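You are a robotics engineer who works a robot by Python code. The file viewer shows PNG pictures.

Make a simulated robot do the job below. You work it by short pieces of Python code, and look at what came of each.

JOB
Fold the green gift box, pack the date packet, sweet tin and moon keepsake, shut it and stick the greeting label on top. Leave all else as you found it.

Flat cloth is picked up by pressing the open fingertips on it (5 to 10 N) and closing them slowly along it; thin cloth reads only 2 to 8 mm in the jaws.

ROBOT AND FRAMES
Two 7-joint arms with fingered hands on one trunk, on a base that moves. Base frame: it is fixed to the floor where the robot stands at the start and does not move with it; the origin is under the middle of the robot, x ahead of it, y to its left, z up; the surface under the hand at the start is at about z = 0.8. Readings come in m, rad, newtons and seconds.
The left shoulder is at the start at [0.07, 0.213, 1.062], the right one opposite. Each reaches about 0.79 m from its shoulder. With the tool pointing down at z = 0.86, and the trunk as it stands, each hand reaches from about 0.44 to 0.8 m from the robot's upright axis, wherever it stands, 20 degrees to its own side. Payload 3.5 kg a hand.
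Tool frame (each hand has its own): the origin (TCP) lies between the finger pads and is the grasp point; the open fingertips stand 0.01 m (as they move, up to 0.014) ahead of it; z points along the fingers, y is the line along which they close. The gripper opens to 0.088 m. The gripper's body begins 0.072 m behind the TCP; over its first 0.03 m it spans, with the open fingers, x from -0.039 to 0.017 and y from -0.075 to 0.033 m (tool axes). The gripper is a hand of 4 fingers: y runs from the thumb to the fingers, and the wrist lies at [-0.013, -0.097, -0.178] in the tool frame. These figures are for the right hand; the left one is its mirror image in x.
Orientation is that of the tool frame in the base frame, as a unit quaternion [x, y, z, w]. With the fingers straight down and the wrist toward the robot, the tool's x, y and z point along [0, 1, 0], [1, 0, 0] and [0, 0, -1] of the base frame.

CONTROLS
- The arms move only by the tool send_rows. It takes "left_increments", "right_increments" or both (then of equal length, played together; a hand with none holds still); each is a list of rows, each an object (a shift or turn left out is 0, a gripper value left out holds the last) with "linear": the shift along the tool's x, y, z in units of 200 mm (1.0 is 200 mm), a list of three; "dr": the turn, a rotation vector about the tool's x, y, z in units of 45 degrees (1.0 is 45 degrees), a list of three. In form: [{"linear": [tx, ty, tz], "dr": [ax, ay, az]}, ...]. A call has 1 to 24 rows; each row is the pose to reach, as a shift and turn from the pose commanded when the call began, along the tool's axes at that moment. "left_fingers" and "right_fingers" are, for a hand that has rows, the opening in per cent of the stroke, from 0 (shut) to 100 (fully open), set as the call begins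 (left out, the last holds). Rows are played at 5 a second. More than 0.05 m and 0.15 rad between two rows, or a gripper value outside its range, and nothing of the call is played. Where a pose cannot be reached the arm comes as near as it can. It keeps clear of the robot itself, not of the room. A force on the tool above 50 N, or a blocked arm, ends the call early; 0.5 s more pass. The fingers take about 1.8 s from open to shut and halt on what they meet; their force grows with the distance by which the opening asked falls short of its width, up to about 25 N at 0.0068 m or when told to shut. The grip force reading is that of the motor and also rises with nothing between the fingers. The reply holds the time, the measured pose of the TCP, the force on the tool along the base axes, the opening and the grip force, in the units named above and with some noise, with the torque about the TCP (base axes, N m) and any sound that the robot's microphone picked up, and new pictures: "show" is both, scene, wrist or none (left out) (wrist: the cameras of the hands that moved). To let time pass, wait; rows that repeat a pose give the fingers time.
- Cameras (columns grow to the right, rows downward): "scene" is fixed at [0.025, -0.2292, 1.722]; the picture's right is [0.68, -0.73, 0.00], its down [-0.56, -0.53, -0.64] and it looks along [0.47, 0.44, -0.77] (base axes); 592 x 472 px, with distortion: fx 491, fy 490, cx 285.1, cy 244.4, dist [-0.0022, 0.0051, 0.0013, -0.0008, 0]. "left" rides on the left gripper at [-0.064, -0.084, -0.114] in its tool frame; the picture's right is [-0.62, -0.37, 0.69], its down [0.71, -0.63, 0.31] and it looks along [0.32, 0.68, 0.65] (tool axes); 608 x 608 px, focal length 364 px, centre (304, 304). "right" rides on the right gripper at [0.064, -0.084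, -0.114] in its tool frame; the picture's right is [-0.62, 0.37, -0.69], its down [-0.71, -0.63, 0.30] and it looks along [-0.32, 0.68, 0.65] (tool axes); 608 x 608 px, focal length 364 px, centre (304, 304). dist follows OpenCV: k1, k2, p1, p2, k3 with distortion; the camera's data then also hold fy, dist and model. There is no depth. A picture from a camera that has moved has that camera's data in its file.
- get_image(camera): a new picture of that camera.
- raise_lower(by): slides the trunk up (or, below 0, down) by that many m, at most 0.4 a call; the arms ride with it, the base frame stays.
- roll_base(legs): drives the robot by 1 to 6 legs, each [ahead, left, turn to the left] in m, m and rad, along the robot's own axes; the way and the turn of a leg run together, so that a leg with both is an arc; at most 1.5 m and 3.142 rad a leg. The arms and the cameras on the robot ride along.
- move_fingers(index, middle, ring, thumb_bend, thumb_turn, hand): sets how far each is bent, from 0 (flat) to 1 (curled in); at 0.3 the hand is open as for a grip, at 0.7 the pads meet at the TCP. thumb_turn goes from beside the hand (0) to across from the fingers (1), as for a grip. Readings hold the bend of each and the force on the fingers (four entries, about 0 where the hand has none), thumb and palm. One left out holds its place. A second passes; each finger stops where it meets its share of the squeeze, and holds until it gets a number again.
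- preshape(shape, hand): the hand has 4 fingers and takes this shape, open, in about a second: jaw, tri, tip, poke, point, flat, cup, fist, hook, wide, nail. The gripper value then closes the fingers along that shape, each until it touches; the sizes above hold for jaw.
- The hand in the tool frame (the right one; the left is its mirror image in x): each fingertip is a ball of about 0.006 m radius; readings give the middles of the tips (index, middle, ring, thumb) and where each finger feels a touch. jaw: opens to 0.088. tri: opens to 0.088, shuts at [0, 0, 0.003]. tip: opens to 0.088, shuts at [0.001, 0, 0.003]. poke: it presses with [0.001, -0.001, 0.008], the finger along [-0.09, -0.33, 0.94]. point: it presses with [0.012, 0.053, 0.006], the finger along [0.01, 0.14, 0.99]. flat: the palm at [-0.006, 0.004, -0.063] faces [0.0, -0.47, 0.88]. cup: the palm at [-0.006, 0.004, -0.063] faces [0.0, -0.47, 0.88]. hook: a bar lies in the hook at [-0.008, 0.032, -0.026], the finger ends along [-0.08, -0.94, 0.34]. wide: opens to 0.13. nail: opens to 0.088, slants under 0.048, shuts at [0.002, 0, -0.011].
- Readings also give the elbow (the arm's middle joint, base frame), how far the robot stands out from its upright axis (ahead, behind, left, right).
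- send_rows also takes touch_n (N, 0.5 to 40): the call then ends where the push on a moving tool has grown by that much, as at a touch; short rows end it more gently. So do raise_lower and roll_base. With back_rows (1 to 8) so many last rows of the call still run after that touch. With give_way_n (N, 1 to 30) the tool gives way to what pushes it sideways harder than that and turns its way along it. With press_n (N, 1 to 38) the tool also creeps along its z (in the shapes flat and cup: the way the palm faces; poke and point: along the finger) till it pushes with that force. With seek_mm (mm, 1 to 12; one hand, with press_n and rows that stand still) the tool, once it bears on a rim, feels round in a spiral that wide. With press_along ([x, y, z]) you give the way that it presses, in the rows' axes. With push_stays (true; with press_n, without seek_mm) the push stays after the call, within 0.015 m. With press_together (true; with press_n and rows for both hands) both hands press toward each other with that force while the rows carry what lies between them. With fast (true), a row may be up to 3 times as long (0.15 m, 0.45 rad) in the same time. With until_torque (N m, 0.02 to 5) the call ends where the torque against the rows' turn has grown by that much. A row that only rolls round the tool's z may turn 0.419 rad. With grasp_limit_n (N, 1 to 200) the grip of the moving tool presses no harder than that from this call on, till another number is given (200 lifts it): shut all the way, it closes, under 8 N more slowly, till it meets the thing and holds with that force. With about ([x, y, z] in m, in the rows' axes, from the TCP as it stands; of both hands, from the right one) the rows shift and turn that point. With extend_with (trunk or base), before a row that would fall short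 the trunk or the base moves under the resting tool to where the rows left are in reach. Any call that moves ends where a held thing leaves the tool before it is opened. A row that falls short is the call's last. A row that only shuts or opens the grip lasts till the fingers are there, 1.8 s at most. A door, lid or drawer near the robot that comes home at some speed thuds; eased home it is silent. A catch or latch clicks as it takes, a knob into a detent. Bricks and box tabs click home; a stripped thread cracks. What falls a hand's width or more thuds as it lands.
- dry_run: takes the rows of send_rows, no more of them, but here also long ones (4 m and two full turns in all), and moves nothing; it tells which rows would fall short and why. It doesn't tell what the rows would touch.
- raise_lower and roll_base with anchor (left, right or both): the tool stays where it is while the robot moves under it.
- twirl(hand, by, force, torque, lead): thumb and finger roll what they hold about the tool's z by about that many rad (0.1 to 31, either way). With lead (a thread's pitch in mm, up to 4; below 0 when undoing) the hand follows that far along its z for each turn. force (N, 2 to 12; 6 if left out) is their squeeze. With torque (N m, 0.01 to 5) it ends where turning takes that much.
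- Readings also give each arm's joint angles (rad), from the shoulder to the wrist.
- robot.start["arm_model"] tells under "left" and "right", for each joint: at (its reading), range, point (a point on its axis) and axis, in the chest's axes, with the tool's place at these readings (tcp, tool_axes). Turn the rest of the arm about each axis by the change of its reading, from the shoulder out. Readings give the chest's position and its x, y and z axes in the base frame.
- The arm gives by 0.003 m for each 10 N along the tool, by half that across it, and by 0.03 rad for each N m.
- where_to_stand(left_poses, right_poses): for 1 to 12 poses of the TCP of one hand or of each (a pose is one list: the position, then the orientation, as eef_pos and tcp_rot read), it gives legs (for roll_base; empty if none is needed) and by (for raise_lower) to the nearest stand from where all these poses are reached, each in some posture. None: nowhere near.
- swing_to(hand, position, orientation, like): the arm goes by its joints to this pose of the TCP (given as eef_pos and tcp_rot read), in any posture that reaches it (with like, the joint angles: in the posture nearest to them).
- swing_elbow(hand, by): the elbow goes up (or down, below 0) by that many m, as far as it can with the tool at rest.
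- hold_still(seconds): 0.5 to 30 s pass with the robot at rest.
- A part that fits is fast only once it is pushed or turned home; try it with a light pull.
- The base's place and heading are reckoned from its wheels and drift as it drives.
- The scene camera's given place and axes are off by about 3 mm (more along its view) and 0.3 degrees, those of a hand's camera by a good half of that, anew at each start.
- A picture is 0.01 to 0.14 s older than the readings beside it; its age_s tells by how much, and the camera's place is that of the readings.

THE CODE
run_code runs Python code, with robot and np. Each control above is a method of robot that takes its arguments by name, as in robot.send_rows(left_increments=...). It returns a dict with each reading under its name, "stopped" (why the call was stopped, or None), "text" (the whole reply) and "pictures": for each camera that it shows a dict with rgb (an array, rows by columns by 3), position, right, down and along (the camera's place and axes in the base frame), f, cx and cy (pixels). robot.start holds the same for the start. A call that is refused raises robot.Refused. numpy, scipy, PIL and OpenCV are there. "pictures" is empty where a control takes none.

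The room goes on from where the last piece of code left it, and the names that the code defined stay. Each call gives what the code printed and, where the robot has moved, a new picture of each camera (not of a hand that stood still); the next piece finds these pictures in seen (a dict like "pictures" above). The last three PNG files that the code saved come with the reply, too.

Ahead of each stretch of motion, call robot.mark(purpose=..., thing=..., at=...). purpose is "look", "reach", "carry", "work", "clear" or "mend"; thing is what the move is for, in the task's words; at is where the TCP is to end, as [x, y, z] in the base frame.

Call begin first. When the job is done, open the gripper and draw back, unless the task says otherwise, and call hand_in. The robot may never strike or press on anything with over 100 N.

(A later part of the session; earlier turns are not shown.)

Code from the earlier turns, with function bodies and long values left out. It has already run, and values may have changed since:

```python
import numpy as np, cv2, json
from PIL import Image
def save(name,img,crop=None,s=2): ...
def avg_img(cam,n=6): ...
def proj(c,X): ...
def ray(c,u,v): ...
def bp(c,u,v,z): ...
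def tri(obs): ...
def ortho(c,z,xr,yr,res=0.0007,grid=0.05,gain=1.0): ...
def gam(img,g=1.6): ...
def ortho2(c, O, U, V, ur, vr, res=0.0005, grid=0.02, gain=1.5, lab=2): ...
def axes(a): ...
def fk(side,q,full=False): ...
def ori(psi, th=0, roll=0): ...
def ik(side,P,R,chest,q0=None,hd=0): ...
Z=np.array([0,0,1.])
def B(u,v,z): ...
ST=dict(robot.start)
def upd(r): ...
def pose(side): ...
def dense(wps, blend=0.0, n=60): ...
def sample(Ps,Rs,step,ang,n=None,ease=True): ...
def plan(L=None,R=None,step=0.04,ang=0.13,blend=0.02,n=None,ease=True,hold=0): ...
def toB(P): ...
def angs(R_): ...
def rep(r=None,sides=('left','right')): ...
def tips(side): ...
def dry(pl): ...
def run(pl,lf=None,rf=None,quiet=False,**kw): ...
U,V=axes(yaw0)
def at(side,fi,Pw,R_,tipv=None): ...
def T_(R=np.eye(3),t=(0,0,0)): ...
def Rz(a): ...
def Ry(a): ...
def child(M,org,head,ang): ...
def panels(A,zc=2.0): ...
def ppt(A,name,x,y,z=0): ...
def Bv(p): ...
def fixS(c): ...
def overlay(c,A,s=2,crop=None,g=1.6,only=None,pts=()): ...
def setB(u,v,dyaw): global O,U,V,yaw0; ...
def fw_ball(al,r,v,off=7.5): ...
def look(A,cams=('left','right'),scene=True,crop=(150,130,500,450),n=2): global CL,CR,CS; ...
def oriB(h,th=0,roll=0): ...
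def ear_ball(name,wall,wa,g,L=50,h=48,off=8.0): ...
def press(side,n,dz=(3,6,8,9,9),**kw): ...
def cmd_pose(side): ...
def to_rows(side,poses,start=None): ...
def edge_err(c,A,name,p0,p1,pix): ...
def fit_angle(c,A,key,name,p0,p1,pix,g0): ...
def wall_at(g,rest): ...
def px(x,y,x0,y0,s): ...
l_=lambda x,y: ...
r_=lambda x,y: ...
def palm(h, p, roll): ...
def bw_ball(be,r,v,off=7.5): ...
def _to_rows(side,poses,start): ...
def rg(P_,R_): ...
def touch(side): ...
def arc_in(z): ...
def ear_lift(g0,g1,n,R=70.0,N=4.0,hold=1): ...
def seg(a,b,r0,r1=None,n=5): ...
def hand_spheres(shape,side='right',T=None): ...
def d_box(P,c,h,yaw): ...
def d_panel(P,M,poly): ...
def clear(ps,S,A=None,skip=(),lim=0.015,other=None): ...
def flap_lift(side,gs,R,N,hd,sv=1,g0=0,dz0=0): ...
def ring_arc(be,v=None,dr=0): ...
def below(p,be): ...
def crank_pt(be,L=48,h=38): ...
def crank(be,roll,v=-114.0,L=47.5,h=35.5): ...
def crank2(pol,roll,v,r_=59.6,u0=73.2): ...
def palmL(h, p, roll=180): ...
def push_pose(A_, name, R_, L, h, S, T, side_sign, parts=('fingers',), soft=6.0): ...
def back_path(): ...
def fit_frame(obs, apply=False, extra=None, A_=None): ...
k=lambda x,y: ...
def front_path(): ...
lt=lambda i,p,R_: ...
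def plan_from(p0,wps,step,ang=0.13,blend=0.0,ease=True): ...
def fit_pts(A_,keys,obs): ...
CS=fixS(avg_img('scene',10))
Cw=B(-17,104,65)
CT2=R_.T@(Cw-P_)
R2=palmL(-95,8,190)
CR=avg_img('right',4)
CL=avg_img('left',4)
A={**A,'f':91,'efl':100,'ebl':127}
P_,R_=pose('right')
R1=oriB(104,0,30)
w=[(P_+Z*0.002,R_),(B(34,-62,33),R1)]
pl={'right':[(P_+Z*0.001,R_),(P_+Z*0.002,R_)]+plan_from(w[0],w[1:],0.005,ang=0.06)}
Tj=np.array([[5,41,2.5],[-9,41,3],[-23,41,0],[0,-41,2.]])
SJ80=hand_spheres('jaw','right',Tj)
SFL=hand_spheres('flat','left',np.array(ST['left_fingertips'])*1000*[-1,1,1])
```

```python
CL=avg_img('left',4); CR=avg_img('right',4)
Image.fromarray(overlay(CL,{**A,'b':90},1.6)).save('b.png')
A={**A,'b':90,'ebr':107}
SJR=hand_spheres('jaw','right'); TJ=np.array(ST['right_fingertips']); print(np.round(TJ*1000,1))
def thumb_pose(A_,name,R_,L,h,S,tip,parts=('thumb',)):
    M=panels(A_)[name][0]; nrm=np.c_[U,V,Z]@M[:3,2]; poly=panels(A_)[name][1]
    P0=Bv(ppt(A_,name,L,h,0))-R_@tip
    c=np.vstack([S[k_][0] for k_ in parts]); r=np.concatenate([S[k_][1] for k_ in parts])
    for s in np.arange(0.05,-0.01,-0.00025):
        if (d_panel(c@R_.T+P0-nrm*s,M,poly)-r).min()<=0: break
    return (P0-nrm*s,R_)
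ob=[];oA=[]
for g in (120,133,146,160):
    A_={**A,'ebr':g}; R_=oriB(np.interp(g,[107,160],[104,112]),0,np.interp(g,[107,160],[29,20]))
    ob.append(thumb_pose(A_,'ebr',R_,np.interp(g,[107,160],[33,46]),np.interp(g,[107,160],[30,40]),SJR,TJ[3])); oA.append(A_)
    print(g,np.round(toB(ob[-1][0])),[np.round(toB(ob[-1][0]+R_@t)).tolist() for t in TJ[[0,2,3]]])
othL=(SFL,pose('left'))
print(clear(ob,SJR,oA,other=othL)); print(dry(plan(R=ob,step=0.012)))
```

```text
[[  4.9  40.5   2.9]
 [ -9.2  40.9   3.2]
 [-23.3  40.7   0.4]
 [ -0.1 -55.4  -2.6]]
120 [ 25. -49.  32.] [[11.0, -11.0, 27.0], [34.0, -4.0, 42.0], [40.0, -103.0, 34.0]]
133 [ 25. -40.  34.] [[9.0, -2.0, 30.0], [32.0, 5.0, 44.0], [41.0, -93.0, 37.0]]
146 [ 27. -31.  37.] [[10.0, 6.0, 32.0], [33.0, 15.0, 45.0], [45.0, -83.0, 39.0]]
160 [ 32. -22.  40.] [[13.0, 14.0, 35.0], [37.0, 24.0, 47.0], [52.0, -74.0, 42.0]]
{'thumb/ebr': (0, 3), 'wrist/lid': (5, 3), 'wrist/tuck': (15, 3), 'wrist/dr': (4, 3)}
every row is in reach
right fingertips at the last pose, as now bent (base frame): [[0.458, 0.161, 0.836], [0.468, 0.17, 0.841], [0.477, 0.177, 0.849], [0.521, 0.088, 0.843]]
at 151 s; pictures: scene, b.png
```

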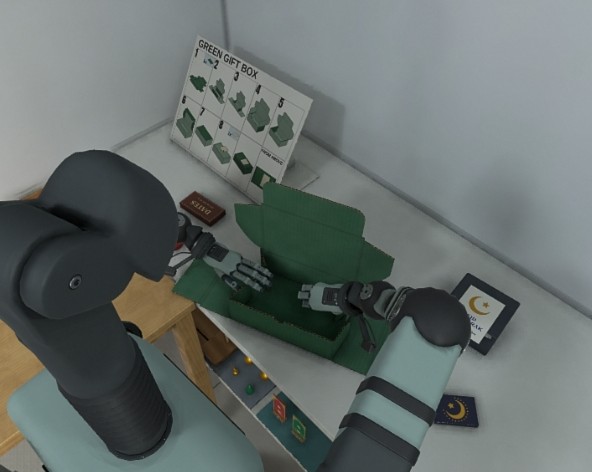

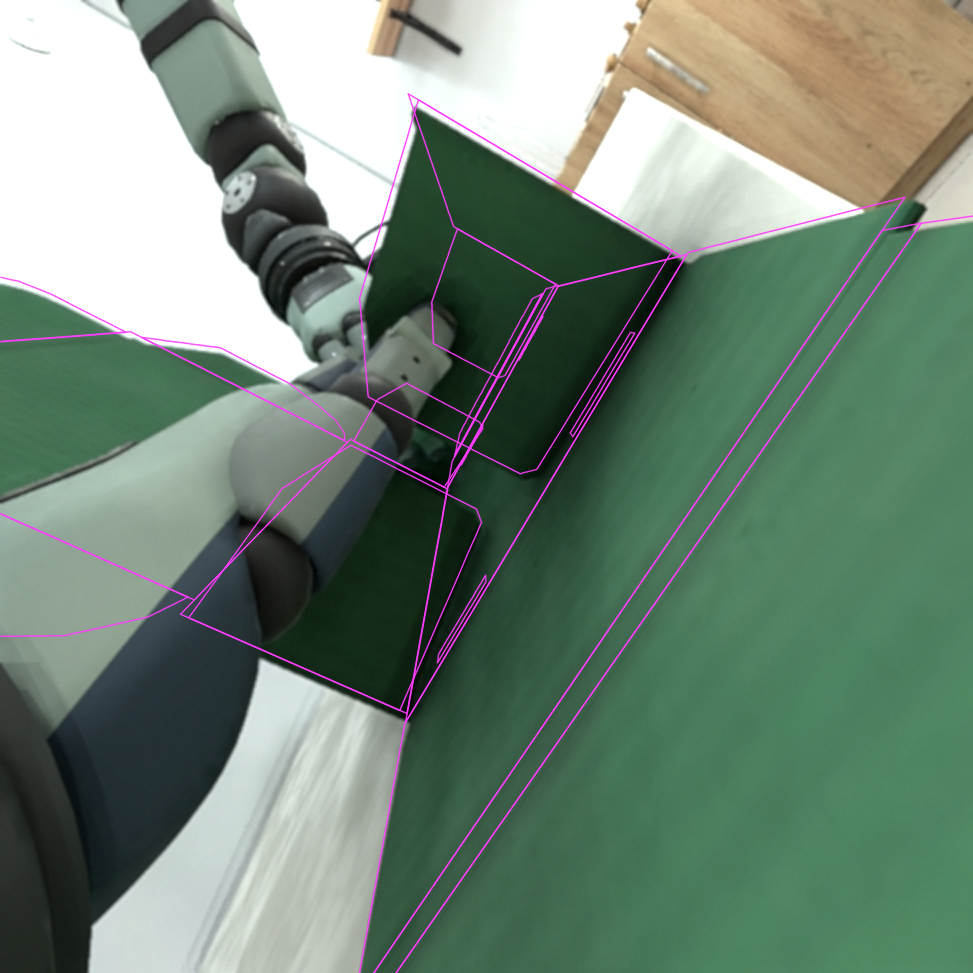

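```python
r=robot.get_image(camera='right'); print([k_ for k_ in r.keys()][:6]); upd(r)
TJ=np.array(ST['right_fingertips']); print(np.round(TJ*1000,1),ST['right_bend'],ST['t'])
SJR=hand_spheres('jaw','right')
ob=[];oA=[]
for g in (120,133,146,160):
    A_={**A,'ebr':g}; R_=oriB(np.interp(g,[107,160],[104,110]),0,29)
    ob.append(thumb_pose(A_,'ebr',R_,np.interp(g,[107,160],[33,46]),np.interp(g,[107,160],[30,38]),SJR,TJ[3])); oA.append(A_)
    print(g,np.round(toB(ob[-1][0])),[np.round(toB(ob[-1][0]+R_@t)).tolist() for t in TJ[[0,2,3]]])
print(clear(ob,SJR,oA,other=othL))
```

```text
['stopped', 'text', 'taken', 'pictures']
[[  4.9  40.5   2.9]
 [ -9.2  40.9   3.2]
 [-23.3  40.7   0.4]
 [ -0.1 -55.4  -2.6]] [0.39, 0.38, 0.38, 0.11, 0.99] 150.7
120 [ 26. -49.  32.] [[12.0, -11.0, 27.0], [35.0, -4.0, 43.0], [40.0, -103.0, 34.0]]
133 [ 26. -40.  34.] [[11.0, -2.0, 29.0], [34.0, 5.0, 45.0], [41.0, -93.0, 36.0]]
146 [ 28. -30.  36.] [[13.0, 7.0, 31.0], [35.0, 15.0, 47.0], [45.0, -83.0, 38.0]]
160 [ 34. -21.  38.] [[18.0, 16.0, 33.0], [40.0, 24.0, 49.0], [52.0, -74.0, 40.0]]
{'thumb/ebr': (0, 2)}
at 151 s; pictures: none, as the robot has not moved
```

```python
P_,R_=pose('right')
im=overlay(CR,{**A},2,only=['ebr'],pts=list(tips('right'))+[P_+R_@np.array([0,-0.041,0.002])])
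Image.fromarray(im[500:1200,200:900]).save('a.png'); print(r['text'][:600])
```

```text
taken
at 151 s; pictures: a.png
```

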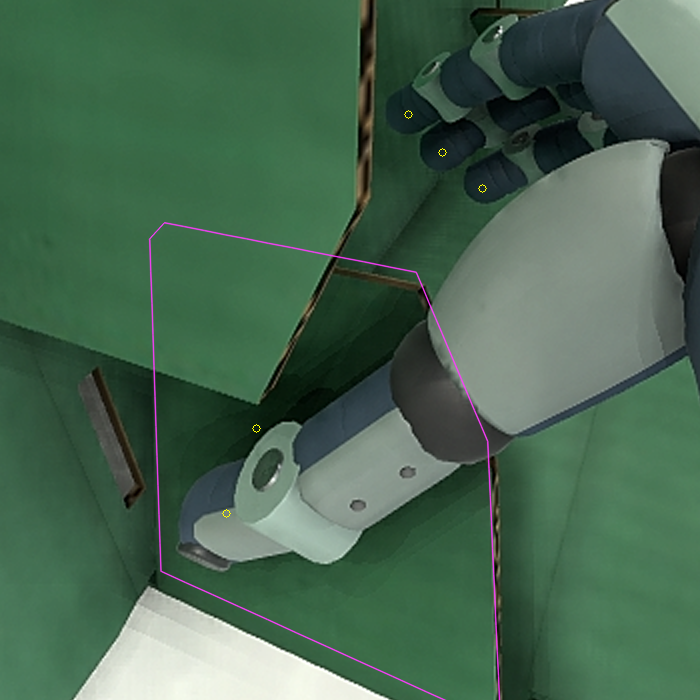

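```python
pl=plan(R=ob,step=0.011,blend=0.004,hold=3)
robot.mark(purpose='work',thing='green gift box, right back ear',at=[round(float(x),3) for x in ob[-1][0]])
r=run(pl); print(np.round([toB(t) for t in tips('right')],1),touch('right')); rep(None,('left',)); print(touch('left'))
look({**A,'ebr':160},cams=('right',))
```

```text
t=153.6 stopped: None
   | right joints allow a turn about the tool's z of: [3.491, -0.524]
  right B [ 33.3 -19.7  38.6] ang [127.1   0.2 -28.7] F [0.1, -1.2, 0.4] open 0.0696 ff [0.0, 0.0, 0.0, 0.0, 0.5, 0.1] q [ 1.9  -0.24  0.33  1.33 -0.56 -0.31 -1.84]
[[ 16.4  17.9  32.7]
 [ 28.3  22.   40.4]
 [ 37.9  26.8  49.9]
 [ 48.3 -63.1  36.9]] [None, None, None, [56.8, -64.7, 34.6]]
  left B [ 16.1 127.   -1.5] ang [-78.9  30.6   9.7] F [5.2, 1.0, 23.0] open 0.0 ff [18.2, 0.0, 7.3, 0.0, 3.5, 0.1] q [ 1.66  0.83 -0.    1.4  -1.2  -0.62 -1.74]
[[-9.7, 98.6, 58.9], None, [28.5, 73.7, 61.0], [-29.9, 106.2, 48.7]]
at 154 s; pictures: scene, right, a.png, b.png
```

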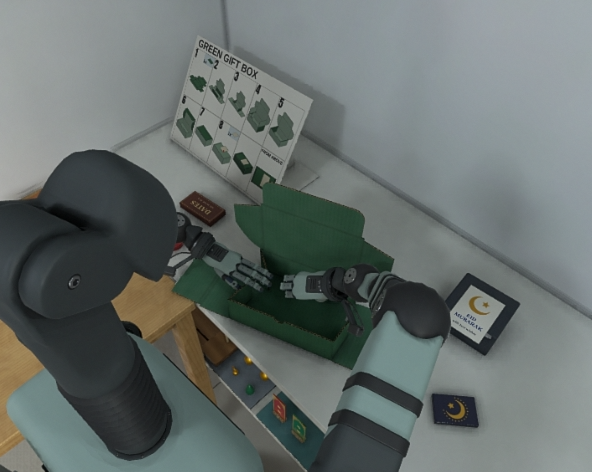

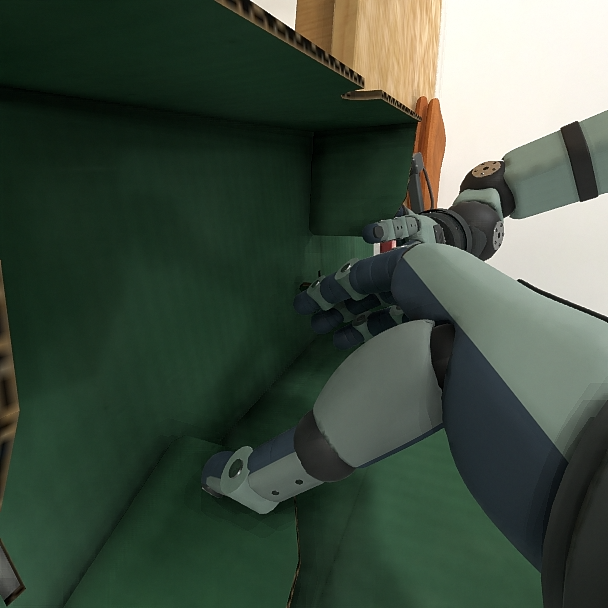

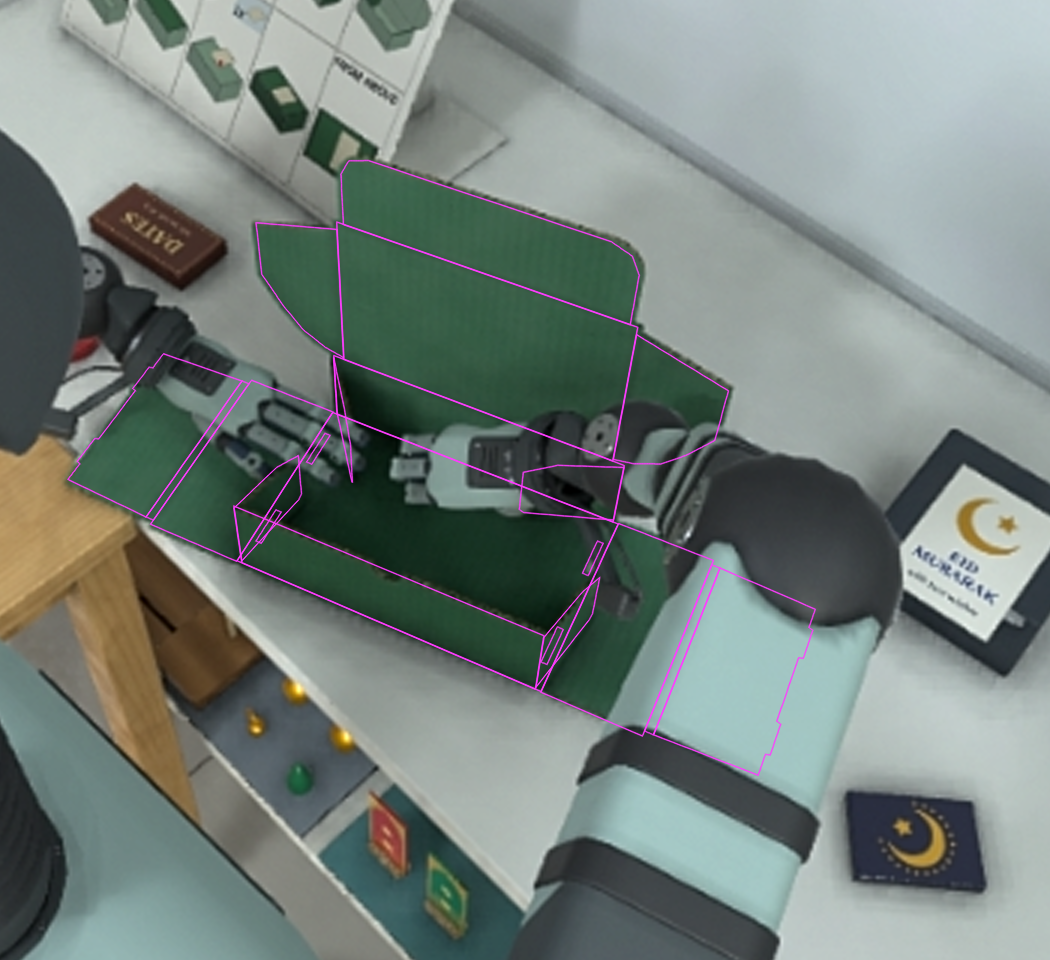

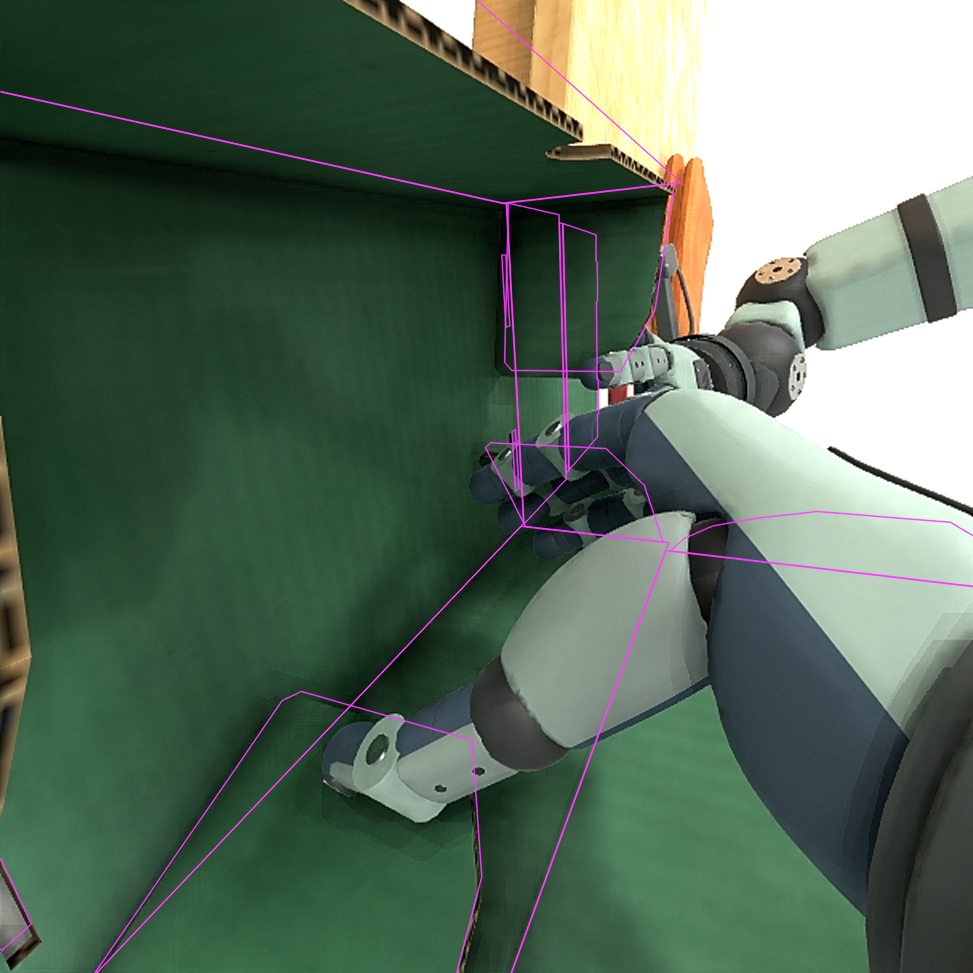

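```python
TJ=np.array(ST['right_fingertips']); print(np.round(TJ*1000,1)); SJR=hand_spheres('jaw','right')
tt=np.array([0,-0.042,0.002])
th_=lambda p,R_,t=None:(B(*p)-R_@(tt if t is None else t),R_)
A={**A,'ebr':86,'f':92}
Rq=oriB(92,0,10)
w=[th_((30,-92,42),oriB(104,0,25)),th_((20,-140,46),oriB(96,0,15)),th_((-18,-146,43),Rq)]
p1=plan(R=w,step=0.025,blend=0.008)['right']
end=th_((-19,-117,42),Rq)
p2=plan_from(w[-1],[end],0.008)
print(len(p1),len(p2),clear(p1,SJR,A,skip=('ebr',),other=othL),clear(p2,SJR,A,other=othL))
robot.mark(purpose='work',thing='green gift box, right front ear',at=[round(float(x),3) for x in end[0]])
r=run({'right':p1+p2+[end]}); print(np.round([toB(t) for t in tips('right')],1),touch('right')); rep(None,('left',)); print(touch('left'))
look({**A,'efr':95},cams=('right',))
```

```text
[[  5.6  41.1   3.9]
 [ -9.2  40.9   3.2]
 [-23.1  42.2   0. ]
 [  1.3 -45.9   1. ]]
6 5 {'thumb/efr': (12, 4)} {'thumb/efr': (-6, 3)}
t=156.5 stopped: None
   | right joints allow a turn about the tool's z of: [1.92, -1.047]
  right B [-19.3 -82.1  44.2] ang [109.3  -0.1 -10.2] F [2.1, -8.2, 1.9] open 0.0721 ff [0.0, 0.0, 0.0, 0.1, 8.2, 0.0] q [ 2.05 -0.14  0.33  1.59 -0.45 -0.31 -1.52]
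[[ -25.6  -41.2   39.3]
 [ -11.2  -40.9   42.6]
 [   1.9  -39.1   48.2]
 [ -17.3 -127.    42.2]] [None, None, None, [-23.5, -119.6, 67.3]]
  left B [ 15.  125.2  -3.6] ang [-79.1  30.5   9.8] F [3.7, 1.0, 22.1] open 0.0 ff [16.3, 0.0, 6.7, 0.0, 5.6, 0.0] q [ 1.66  0.83 -0.    1.4  -1.2  -0.62 -1.74]
[[-11.0, 97.3, 56.1], None, [26.8, 70.7, 57.6], [-33.0, 104.4, 46.9]]
at 157 s; pictures: scene, right, left, a.png, b.png
```

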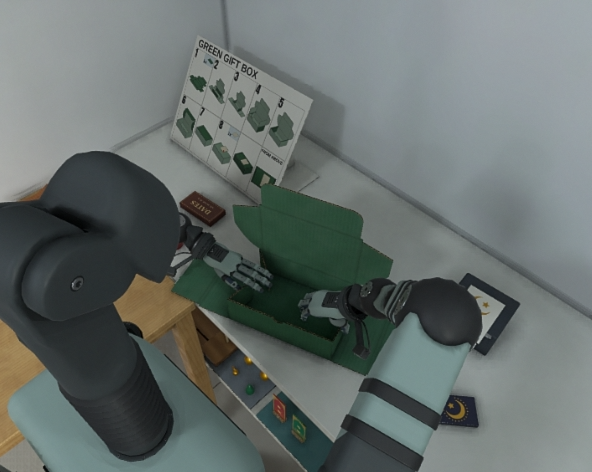

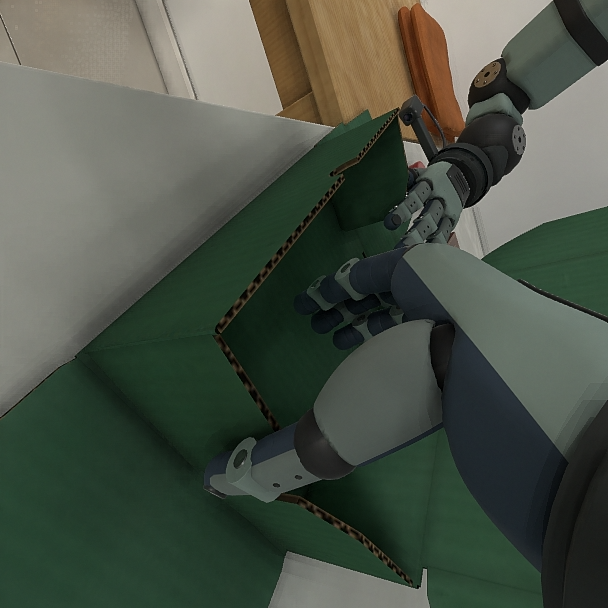

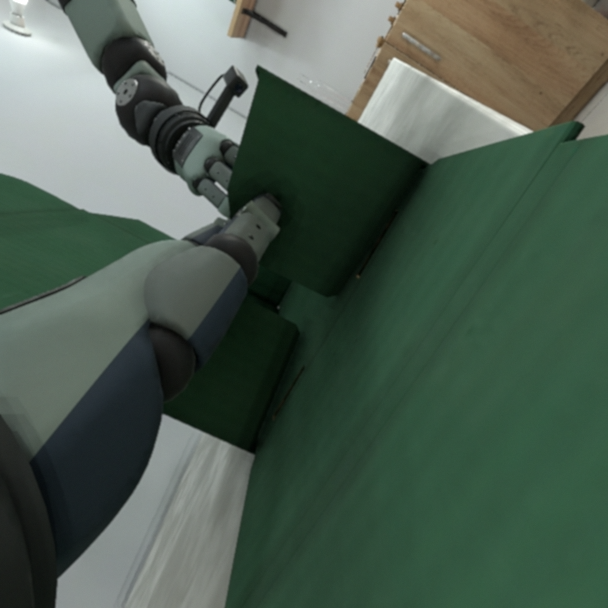

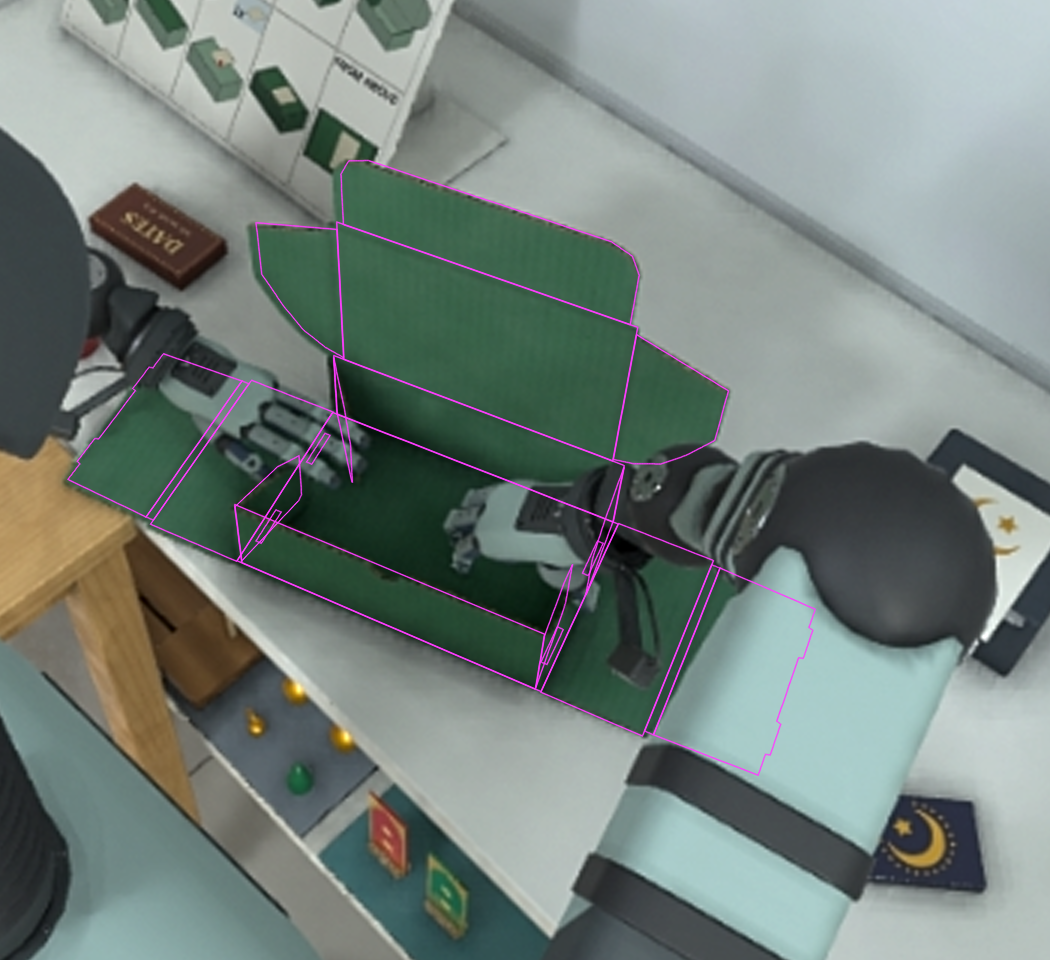

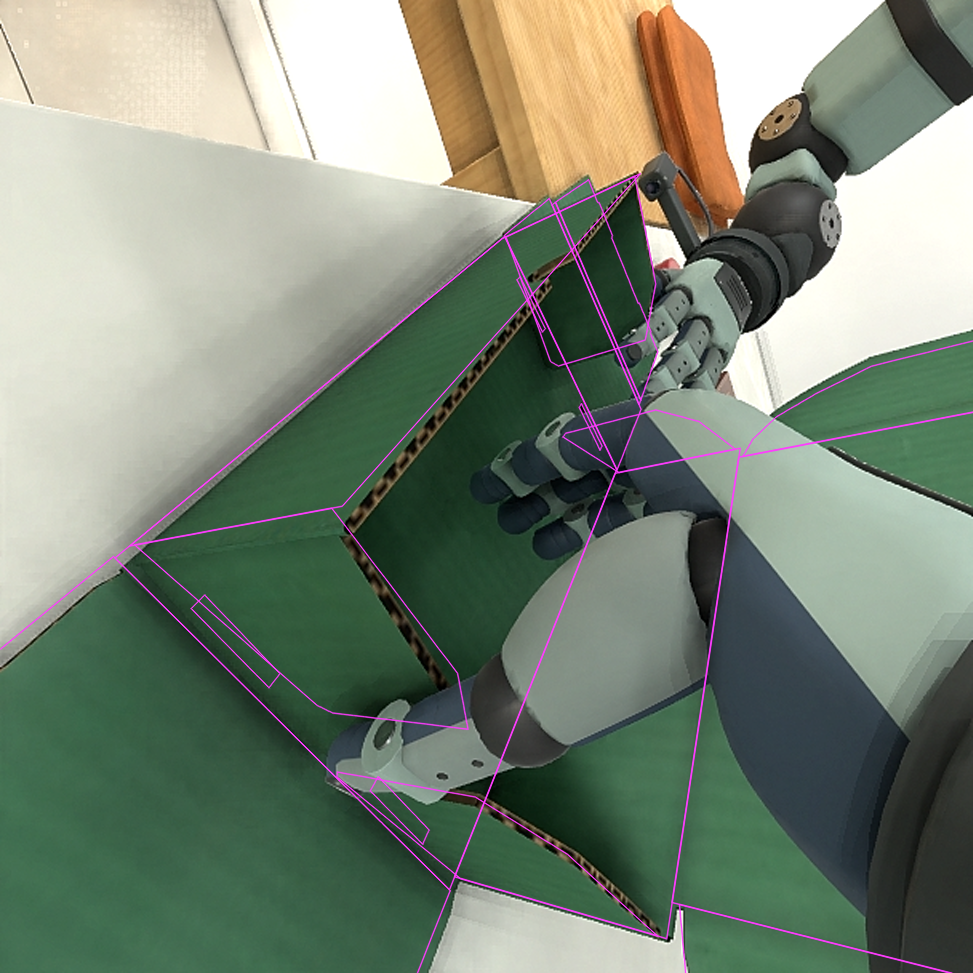

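```python
CR=avg_img('right',6); CL=avg_img('left',6)
im=gam(CR['rgb'],1.9)
save('a.png',im,(40,300,300,520),4); save('b.png',im,(230,440,450,608),4.5); save('c.png',im,(290,90,430,230),6)
```

```text
at 157 s; pictures: a.png, b.png, c.png
```

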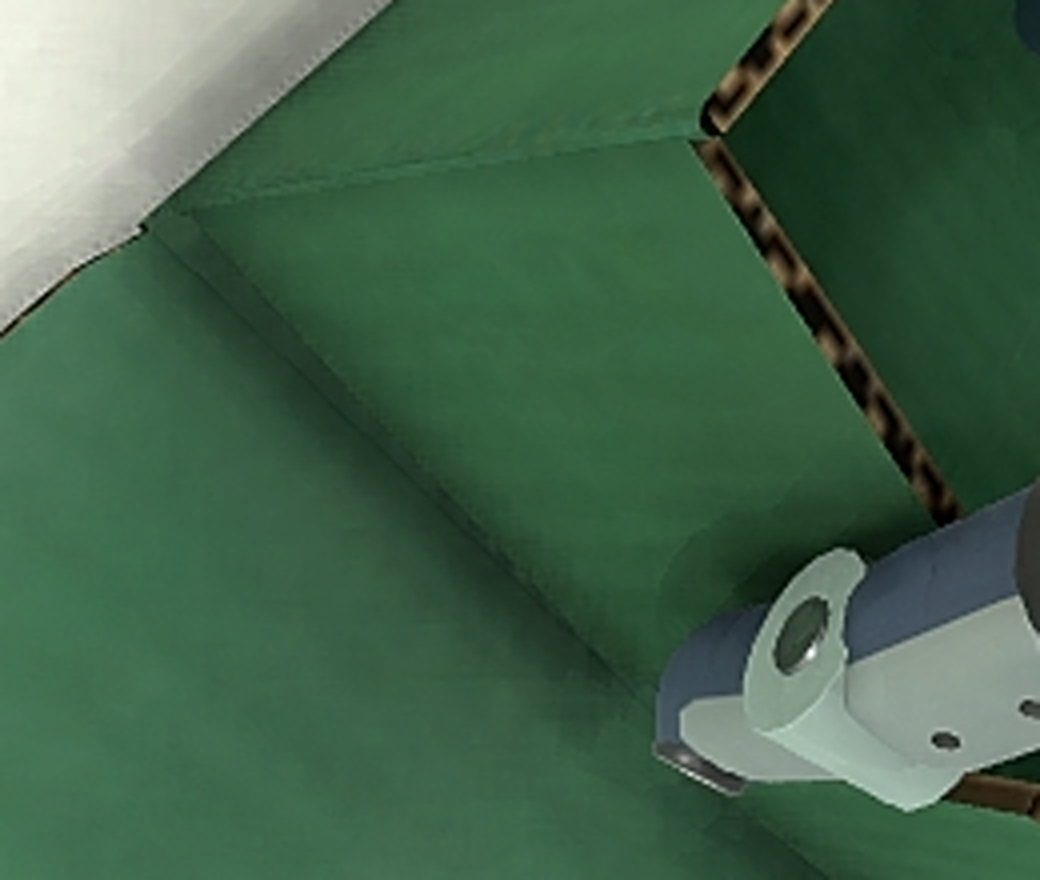

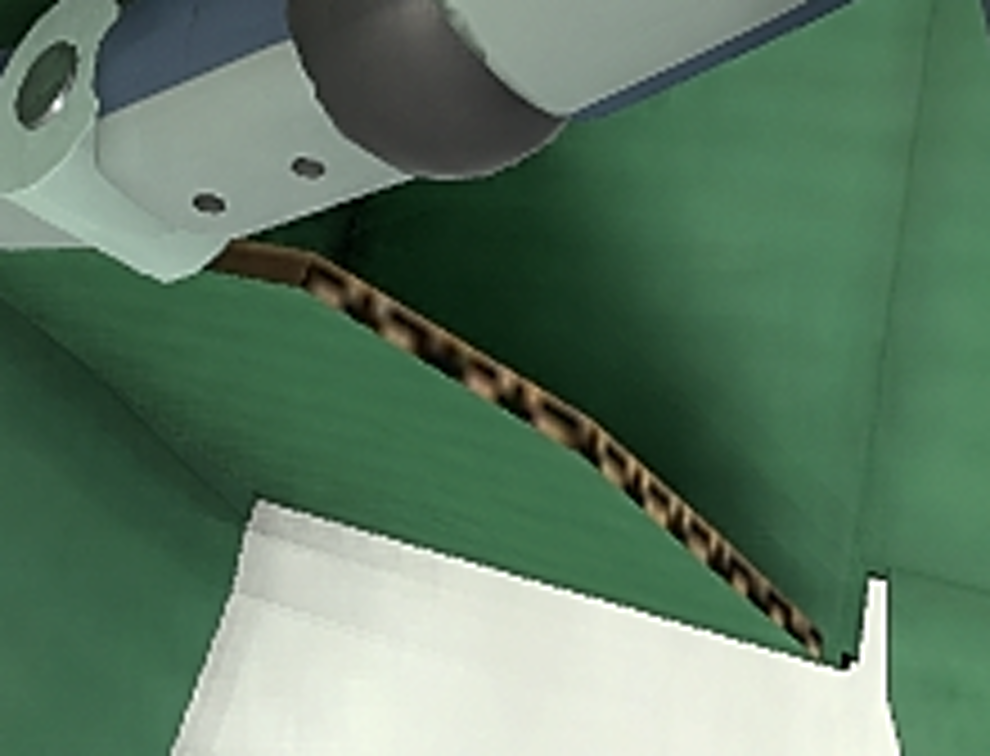

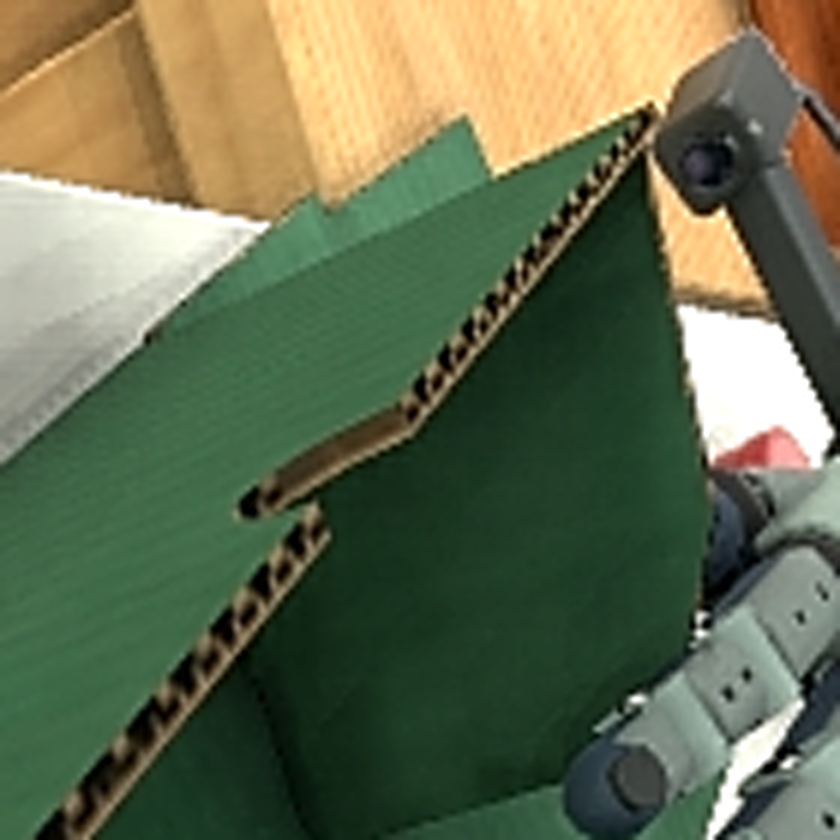

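```python
z_=lambda x,y,x0,y0,s:(x0+(x+0.5)/s-0.5,y0+(y+0.5)/s-0.5)
obs=[(CR,z_(145,232,40,300,4),(-75,-119,2.5)),(CR,z_(248,521,230,440,4.5),(75,-119,2.5)),(CR,z_(316,196,290,90,6),(-75,191.5,2.5)),(CR,z_(466,118,290,90,6),(-68,268.8,2.5))]
x=fit_frame(obs,False)
def hit(cam,pix,axis,val):
    d=ray(cam,pix) if ray.__code__.co_argcount==2 else ray(cam,*pix)
    d=np.array(d).ravel()[-3:]; o=toB(cam['position']); db=np.array([d@U,d@V,d[2]]); return np.round(o+db*(val-o[axis])/db[axis],1)
for nm,pix in (('top fr',z_(716,118,40,300,4)),('top fl',z_(648,112,290,90,6)),('top br',z_(845,662,230,440,4.5))):
    print(nm,hit(CR,pix,2,74.0))
print('ear top',hit(CR,z_(945,515,40,300,4),2,67),'back ear tip',hit(CR,z_(305,272,230,440,4.5),2,56), 'corner',hit(CR,z_(585,432,230,440,4.5),2,68))
for o_ in obs: print(hit(CR,o_[1],2,2.5))
```

```text
du,dv,dyaw [1.83 1.15 0.97] res mm [[0.2, -0.5], [0.3, 0.0], [-0.5, 0.1], [-1.4, 0.5]]
top fr [ -67.9 -114.6   74. ]
top fl [-72.4 115.   74. ]
top br [  79.6 -113.1   74. ]
ear top [ -28.1 -114.9   67. ] back ear tip [   7.3 -119.2   56. ] corner [  34.2 -115.8   68. ]
[ -70.9 -119.5    2.5]
[  78.4 -116.7    2.5]
[-76.2 192.8   2.5]
[-70.1 273.4   2.5]
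at 157 s; pictures: none, as the robot has not moved
```

```python
setB(1.83,1.15,0.97)
A={'f':92,'efr':88,'b':89,'ebr':87,'ebl':127,'efl':100}
TN=np.array([0,-0.0293,-0.0109])
Rn=oriB(90,4,0)
P_,R_=pose('right')
hov=th_((-39,-290,42),Rn,TN)
w=[(P_-V*0.010+Z*0.012,R_),(P_-V*0.022+Z*0.052,oriB(91,1,7)),(B(-36,-190,98),Rn),hov]
pl=plan(R=w,step=0.035,blend=0.015)
print(len(pl['right']),clear(pl['right'][1:],SJR,A,other=othL),np.round(toB(hov[0]))); print(dry(pl))
print(dry(plan(R=w+[th_((-39,-280,5.5),Rn,TN),th_((-39,-230,90),oriB(90,10,5),TN),th_((-39,-125,135),oriB(90,10,5),TN),th_((-39,-70,80),oriB(90,0,5),TN)],step=0.05)))
```

```text
O [0.4515 0.1442 0.8   ] yaw 18.253883121464135
8 {} [ -39. -260.   33.]
every row is in reach
right fingertips at the last pose, as now bent (base frame): [[0.475, -0.073, 0.832], [0.488, -0.068, 0.833], [0.501, -0.063, 0.836], [0.507, -0.153, 0.828]]
every row is in reach
right fingertips at the last pose, as now bent (base frame): [[0.408, 0.136, 0.865], [0.421, 0.14, 0.868], [0.434, 0.145, 0.872], [0.439, 0.056, 0.868]]
at 157 s; pictures: scene
```

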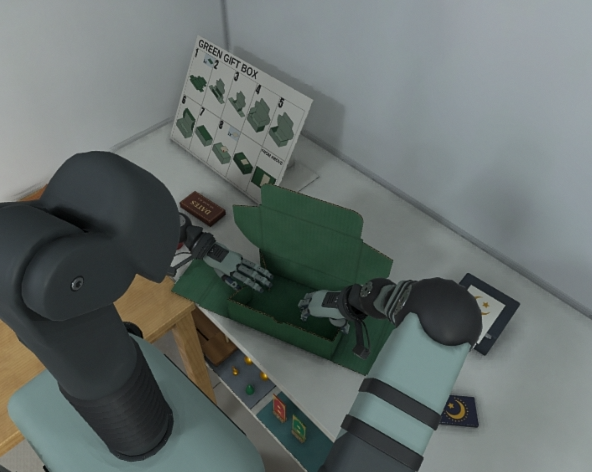

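```python
robot.mark(purpose='reach',thing='green gift box, right side panel',at=[round(float(x),3) for x in th_((-39,-282,6),Rn,TN)[0]])
r=run(pl)
r=upd(robot.preshape(shape='nail',hand='right'))
low=th_((-39,-287,12),Rn,TN)
pl=plan(R=[low],step=0.007,hold=2)
r=run(pl,rf=50); print(np.round([toB(t) for t in tips('right')],1),np.round(np.array(ST['right_fingertips'])*1000,1)); rep(None,('left',))
look(A,cams=('right',))
```

```text
t=158.8 stopped: None
   | right joints allow a turn about the tool's z of: [4.014, -2.094]
  right B [ -41.8 -254.6   33.8] ang [108.    4.4  -0.3] F [-0.1, -0.2, 0.1] open 0.0698 ff [0.1, 0.1, 0.0, 0.0, 0.0, 0.0] q [ 1.92  0.23  0.17  1.36 -0.6  -0.78 -1.62]
t=162.0 stopped: None
   | right joints allow a turn about the tool's z of: [3.84, -2.094]
  right B [ -37.9 -260.3    1.7] ang [108.6   4.2   0.1] F [-0.3, 0.1, -0.3] open 0.0441 ff [0.1, 0.0, 0.1, 0.1, 0.1, 0.1] q [ 1.81  0.22  0.18  1.26 -0.6  -0.8  -1.64]
[[ -38.4 -232.3   14.4]
 [ -30.2 -266.2   41.1]
 [ -17.  -269.8   46.5]
 [ -37.1 -291.2   10.4]] [[  0.4  28.8 -10.6]
 [ -7.6  -3.  -39.7]
 [-20.8  -6.3 -45.4]
 [ -0.6 -30.2 -10.9]]
  left B [ 15.4 125.2  -5.2] ang [-78.7  30.3   9.4] F [3.4, 0.2, 20.9] open 0.0001 ff [20.6, 0.0, 0.4, 0.0, 1.3, 0.0] q [ 1.65  0.83 -0.    1.4  -1.2  -0.62 -1.74]
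at 162 s; pictures: scene, right, a.png, b.png
```

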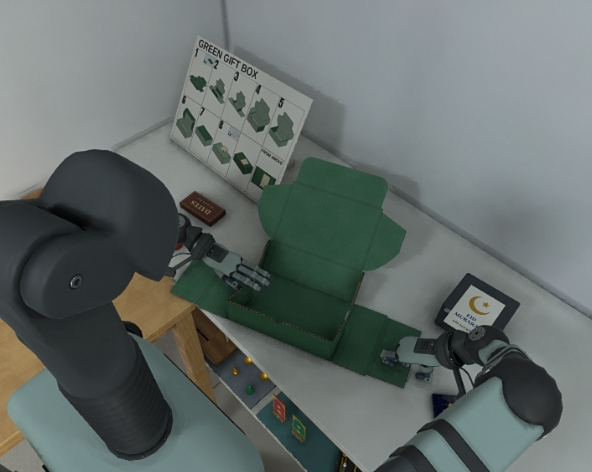

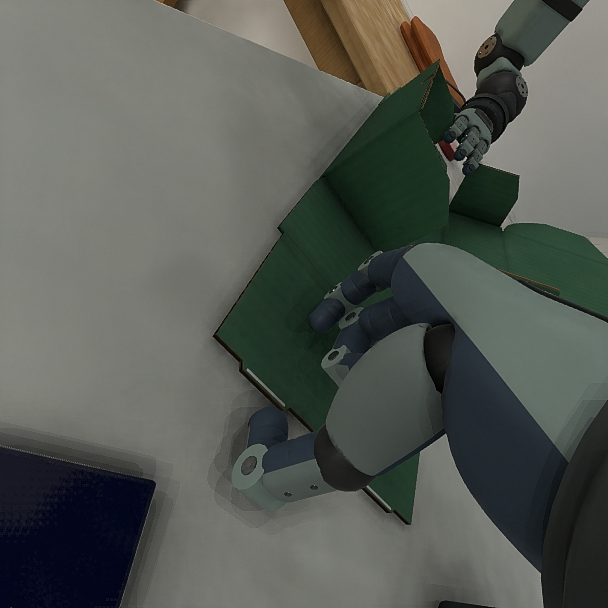

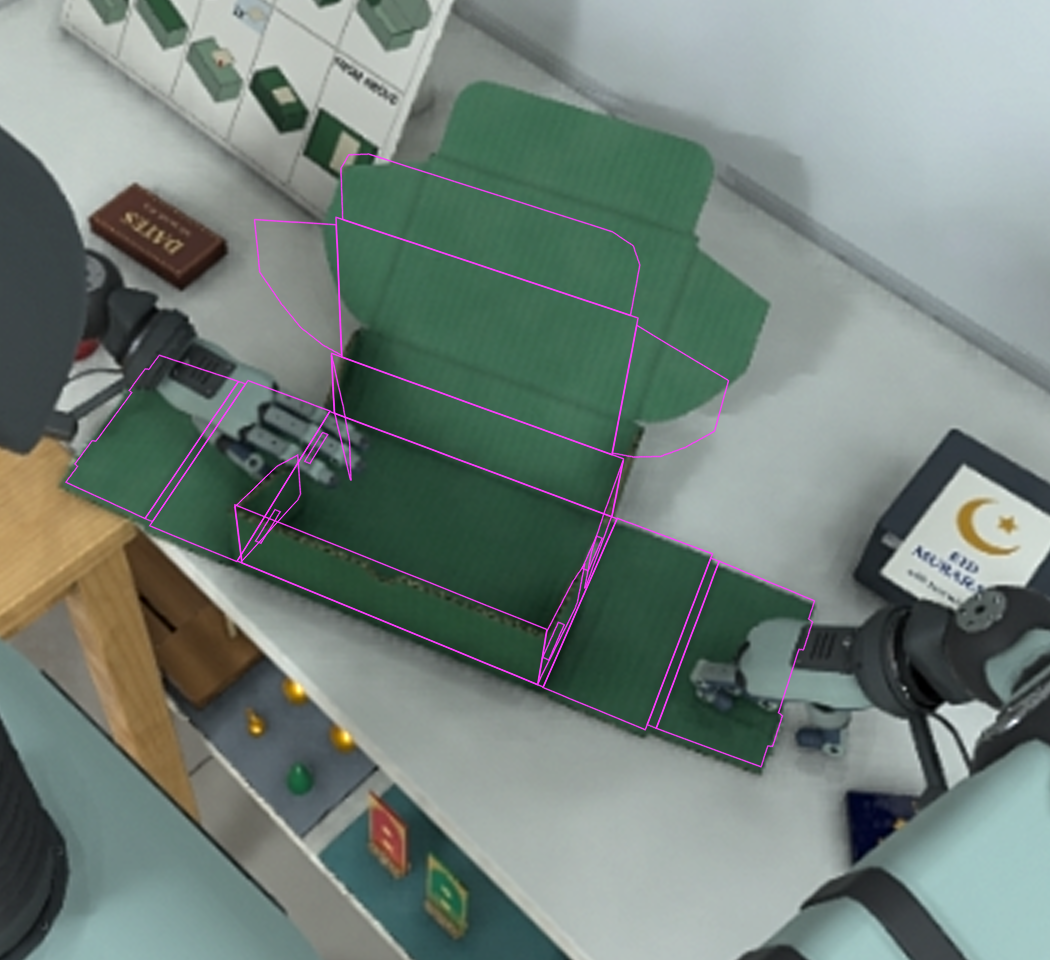

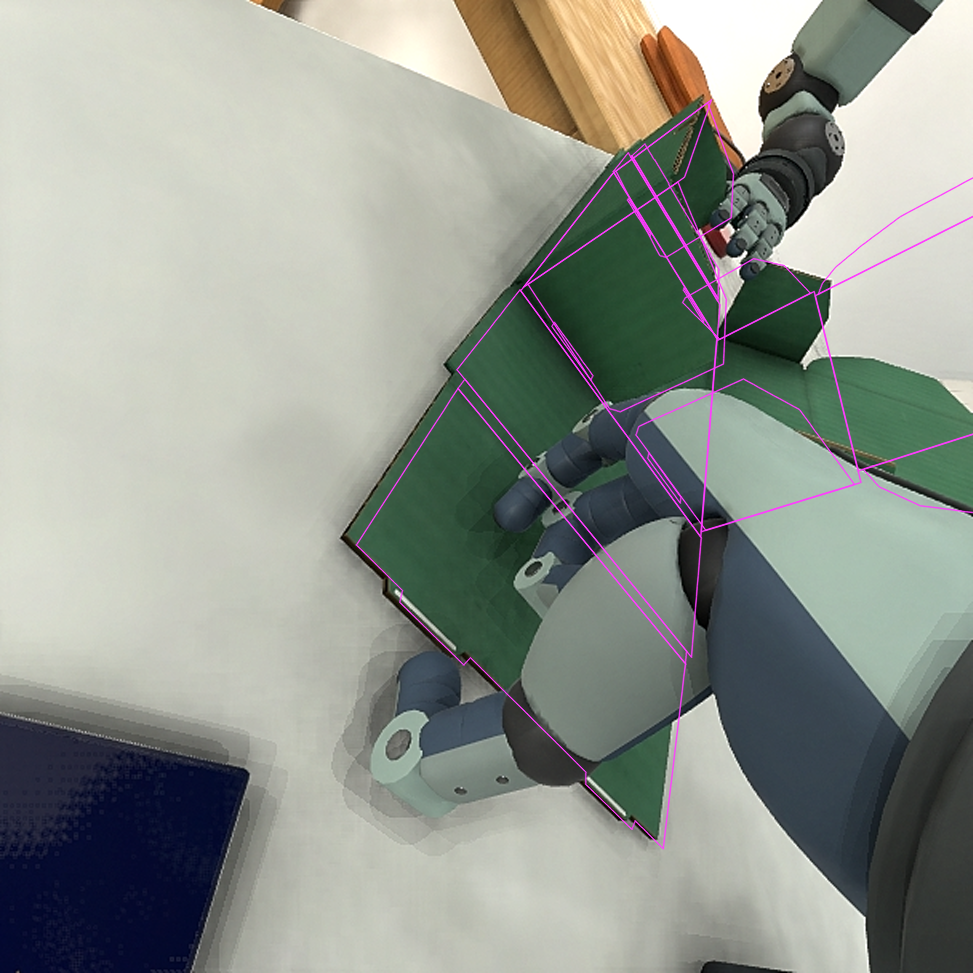

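```python
obs=[(CR,k(343,537),(-68,-268.8,2.5)),(CR,k(446,366),(-75,-191.5,2.5)),(CR,k(657,839),(68,-268.8,2.5)),(CR,k(611,152),(-75,191.5,2.5))]
x=fit_frame(obs[:3]+[(CR,k(516,288),(-75,-119,2.5))],True)
A=fit_pts({**A,'b':50},['b','lid'],[(CS,z_(768,305,150,130,3),'dr',(64,116,0)),(CS,z_(697,235,150,130,3),'lid',(145,-106,0)),(CS,z_(432,157,150,130,3),'lid',(145,106,0)),(CS,z_(640,424,150,130,3),'b',(72.5,-114.5,0))])
for i_,pix in enumerate([(385,585),(464,661),(394,592),(455,651)]): print(hit(CR,k(*pix),2,2.2))
Image.fromarray(overlay(CS,A,3,(150,130,500,450),1.4)).save('a.png')
TN=np.array(ST['right_fingertips'][3]); Rn=oriB(90,4,0); print(np.round(toB(tips('right')[3]),1))
```

```text
du,dv,dyaw [-2.32 -0.27 -0.09] res mm [[0.7, 0.1], [1.4, -0.7], [-0.2, 1.7], [-0.6, -1.0]]
O [0.4494 0.1432 0.8   ] yaw 18.15904393946463
{'b': np.float64(46.0), 'lid': np.float64(-9.0)} [[0.4, -1.5], [-0.2, 2.3], [0.7, -1.8], [1.1, 3.0]]
[ -53.3 -270.4    2.2]
[ -23.9 -270.1    2.2]
[ -50.4 -270.1    2.2]
[ -27.6 -269.8    2.2]
[ -34.3 -291.    10.4]
at 162 s; pictures: a.png
```

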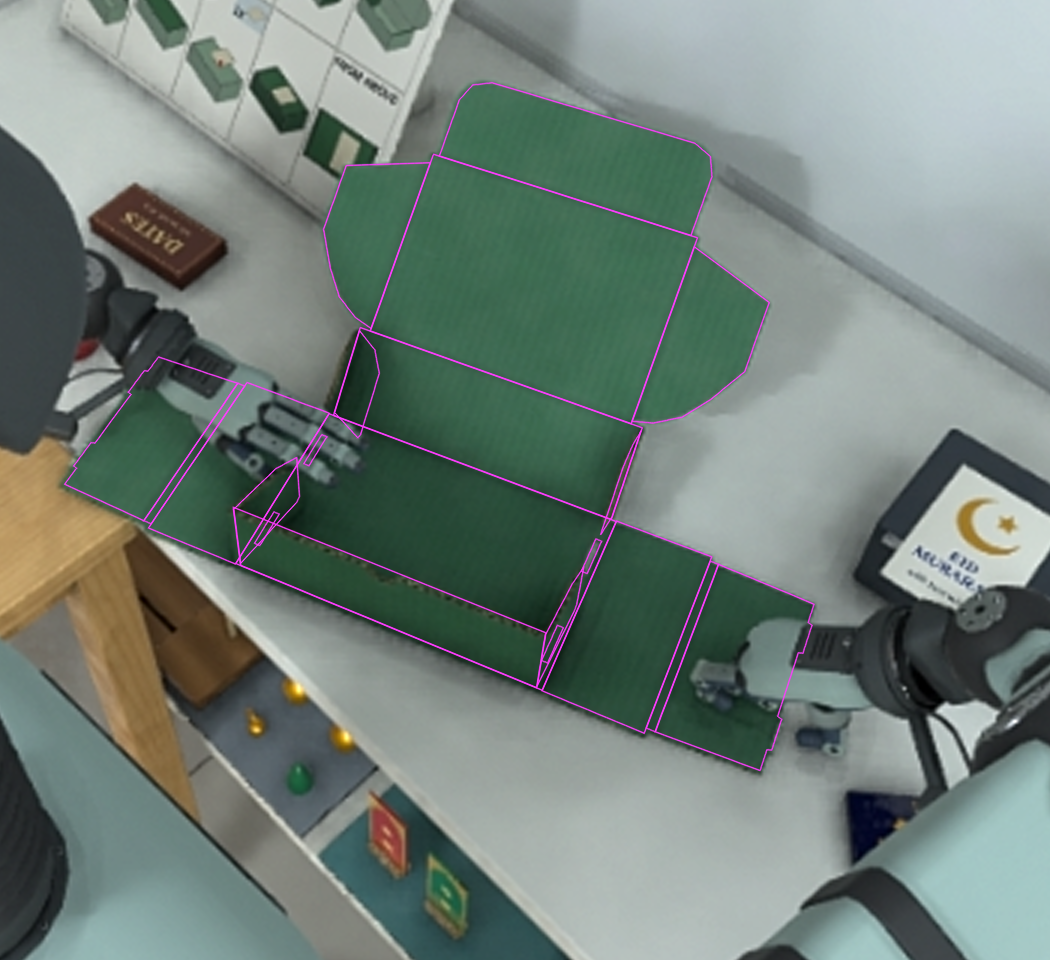

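```python
robot.mark(purpose='work',thing='green gift box, get the nail under the right side panel',at=[round(float(x),3) for x in th_((-39,-270,5.5),Rn,TN)[0]])
ps=[th_(p,Rn,TN) for p in [(-37,-288,7),(-39,-285.5,5),(-39,-284,4.5),(-39,-282,4.5),(-39,-280,4.5),(-39,-278,4.5),(-39,-276,4.5),(-39,-274,4.5)]]
r=run({'right':ps},press_n=3,press_along=(Rn.T@-Z).tolist()); print(np.round([toB(t) for t in tips('right')],1),touch('right')); rep(None,('left',))
CR=avg_img('right',4); save('a.png',gam(CR['rgb'],1.7),(190,300,350,480),6)
```

```text
t=164.1 stopped: None
   | right joints allow a turn about the tool's z of: [3.84, -2.269]
  right B [ -38.5 -244.3   -3.4] ang [107.8   3.4  -0.1] F [3.5, -6.1, 2.4] open 0.0447 ff [0.0, 0.0, 0.0, 0.0, 7.1, 0.0] q [ 1.83  0.18  0.17  1.32 -0.59 -0.73 -1.64]
[[ -38.8 -216.2    8.9]
 [ -31.  -249.7   36.1]
 [ -17.8 -253.4   41.6]
 [ -40.5 -274.6    6. ]] [None, None, None, [-38.3, -270.5, 0.9]]
  left B [ 19.4 124.4  -4.8] ang [-78.7  30.5   9.3] F [3.6, 0.3, 23.4] open 0.0001 ff [22.2, 0.0, 0.0, 0.1, 1.7, 0.1] q [ 1.65  0.83  0.    1.39 -1.2  -0.62 -1.73]
at 164 s; pictures: scene, right, a.png
```

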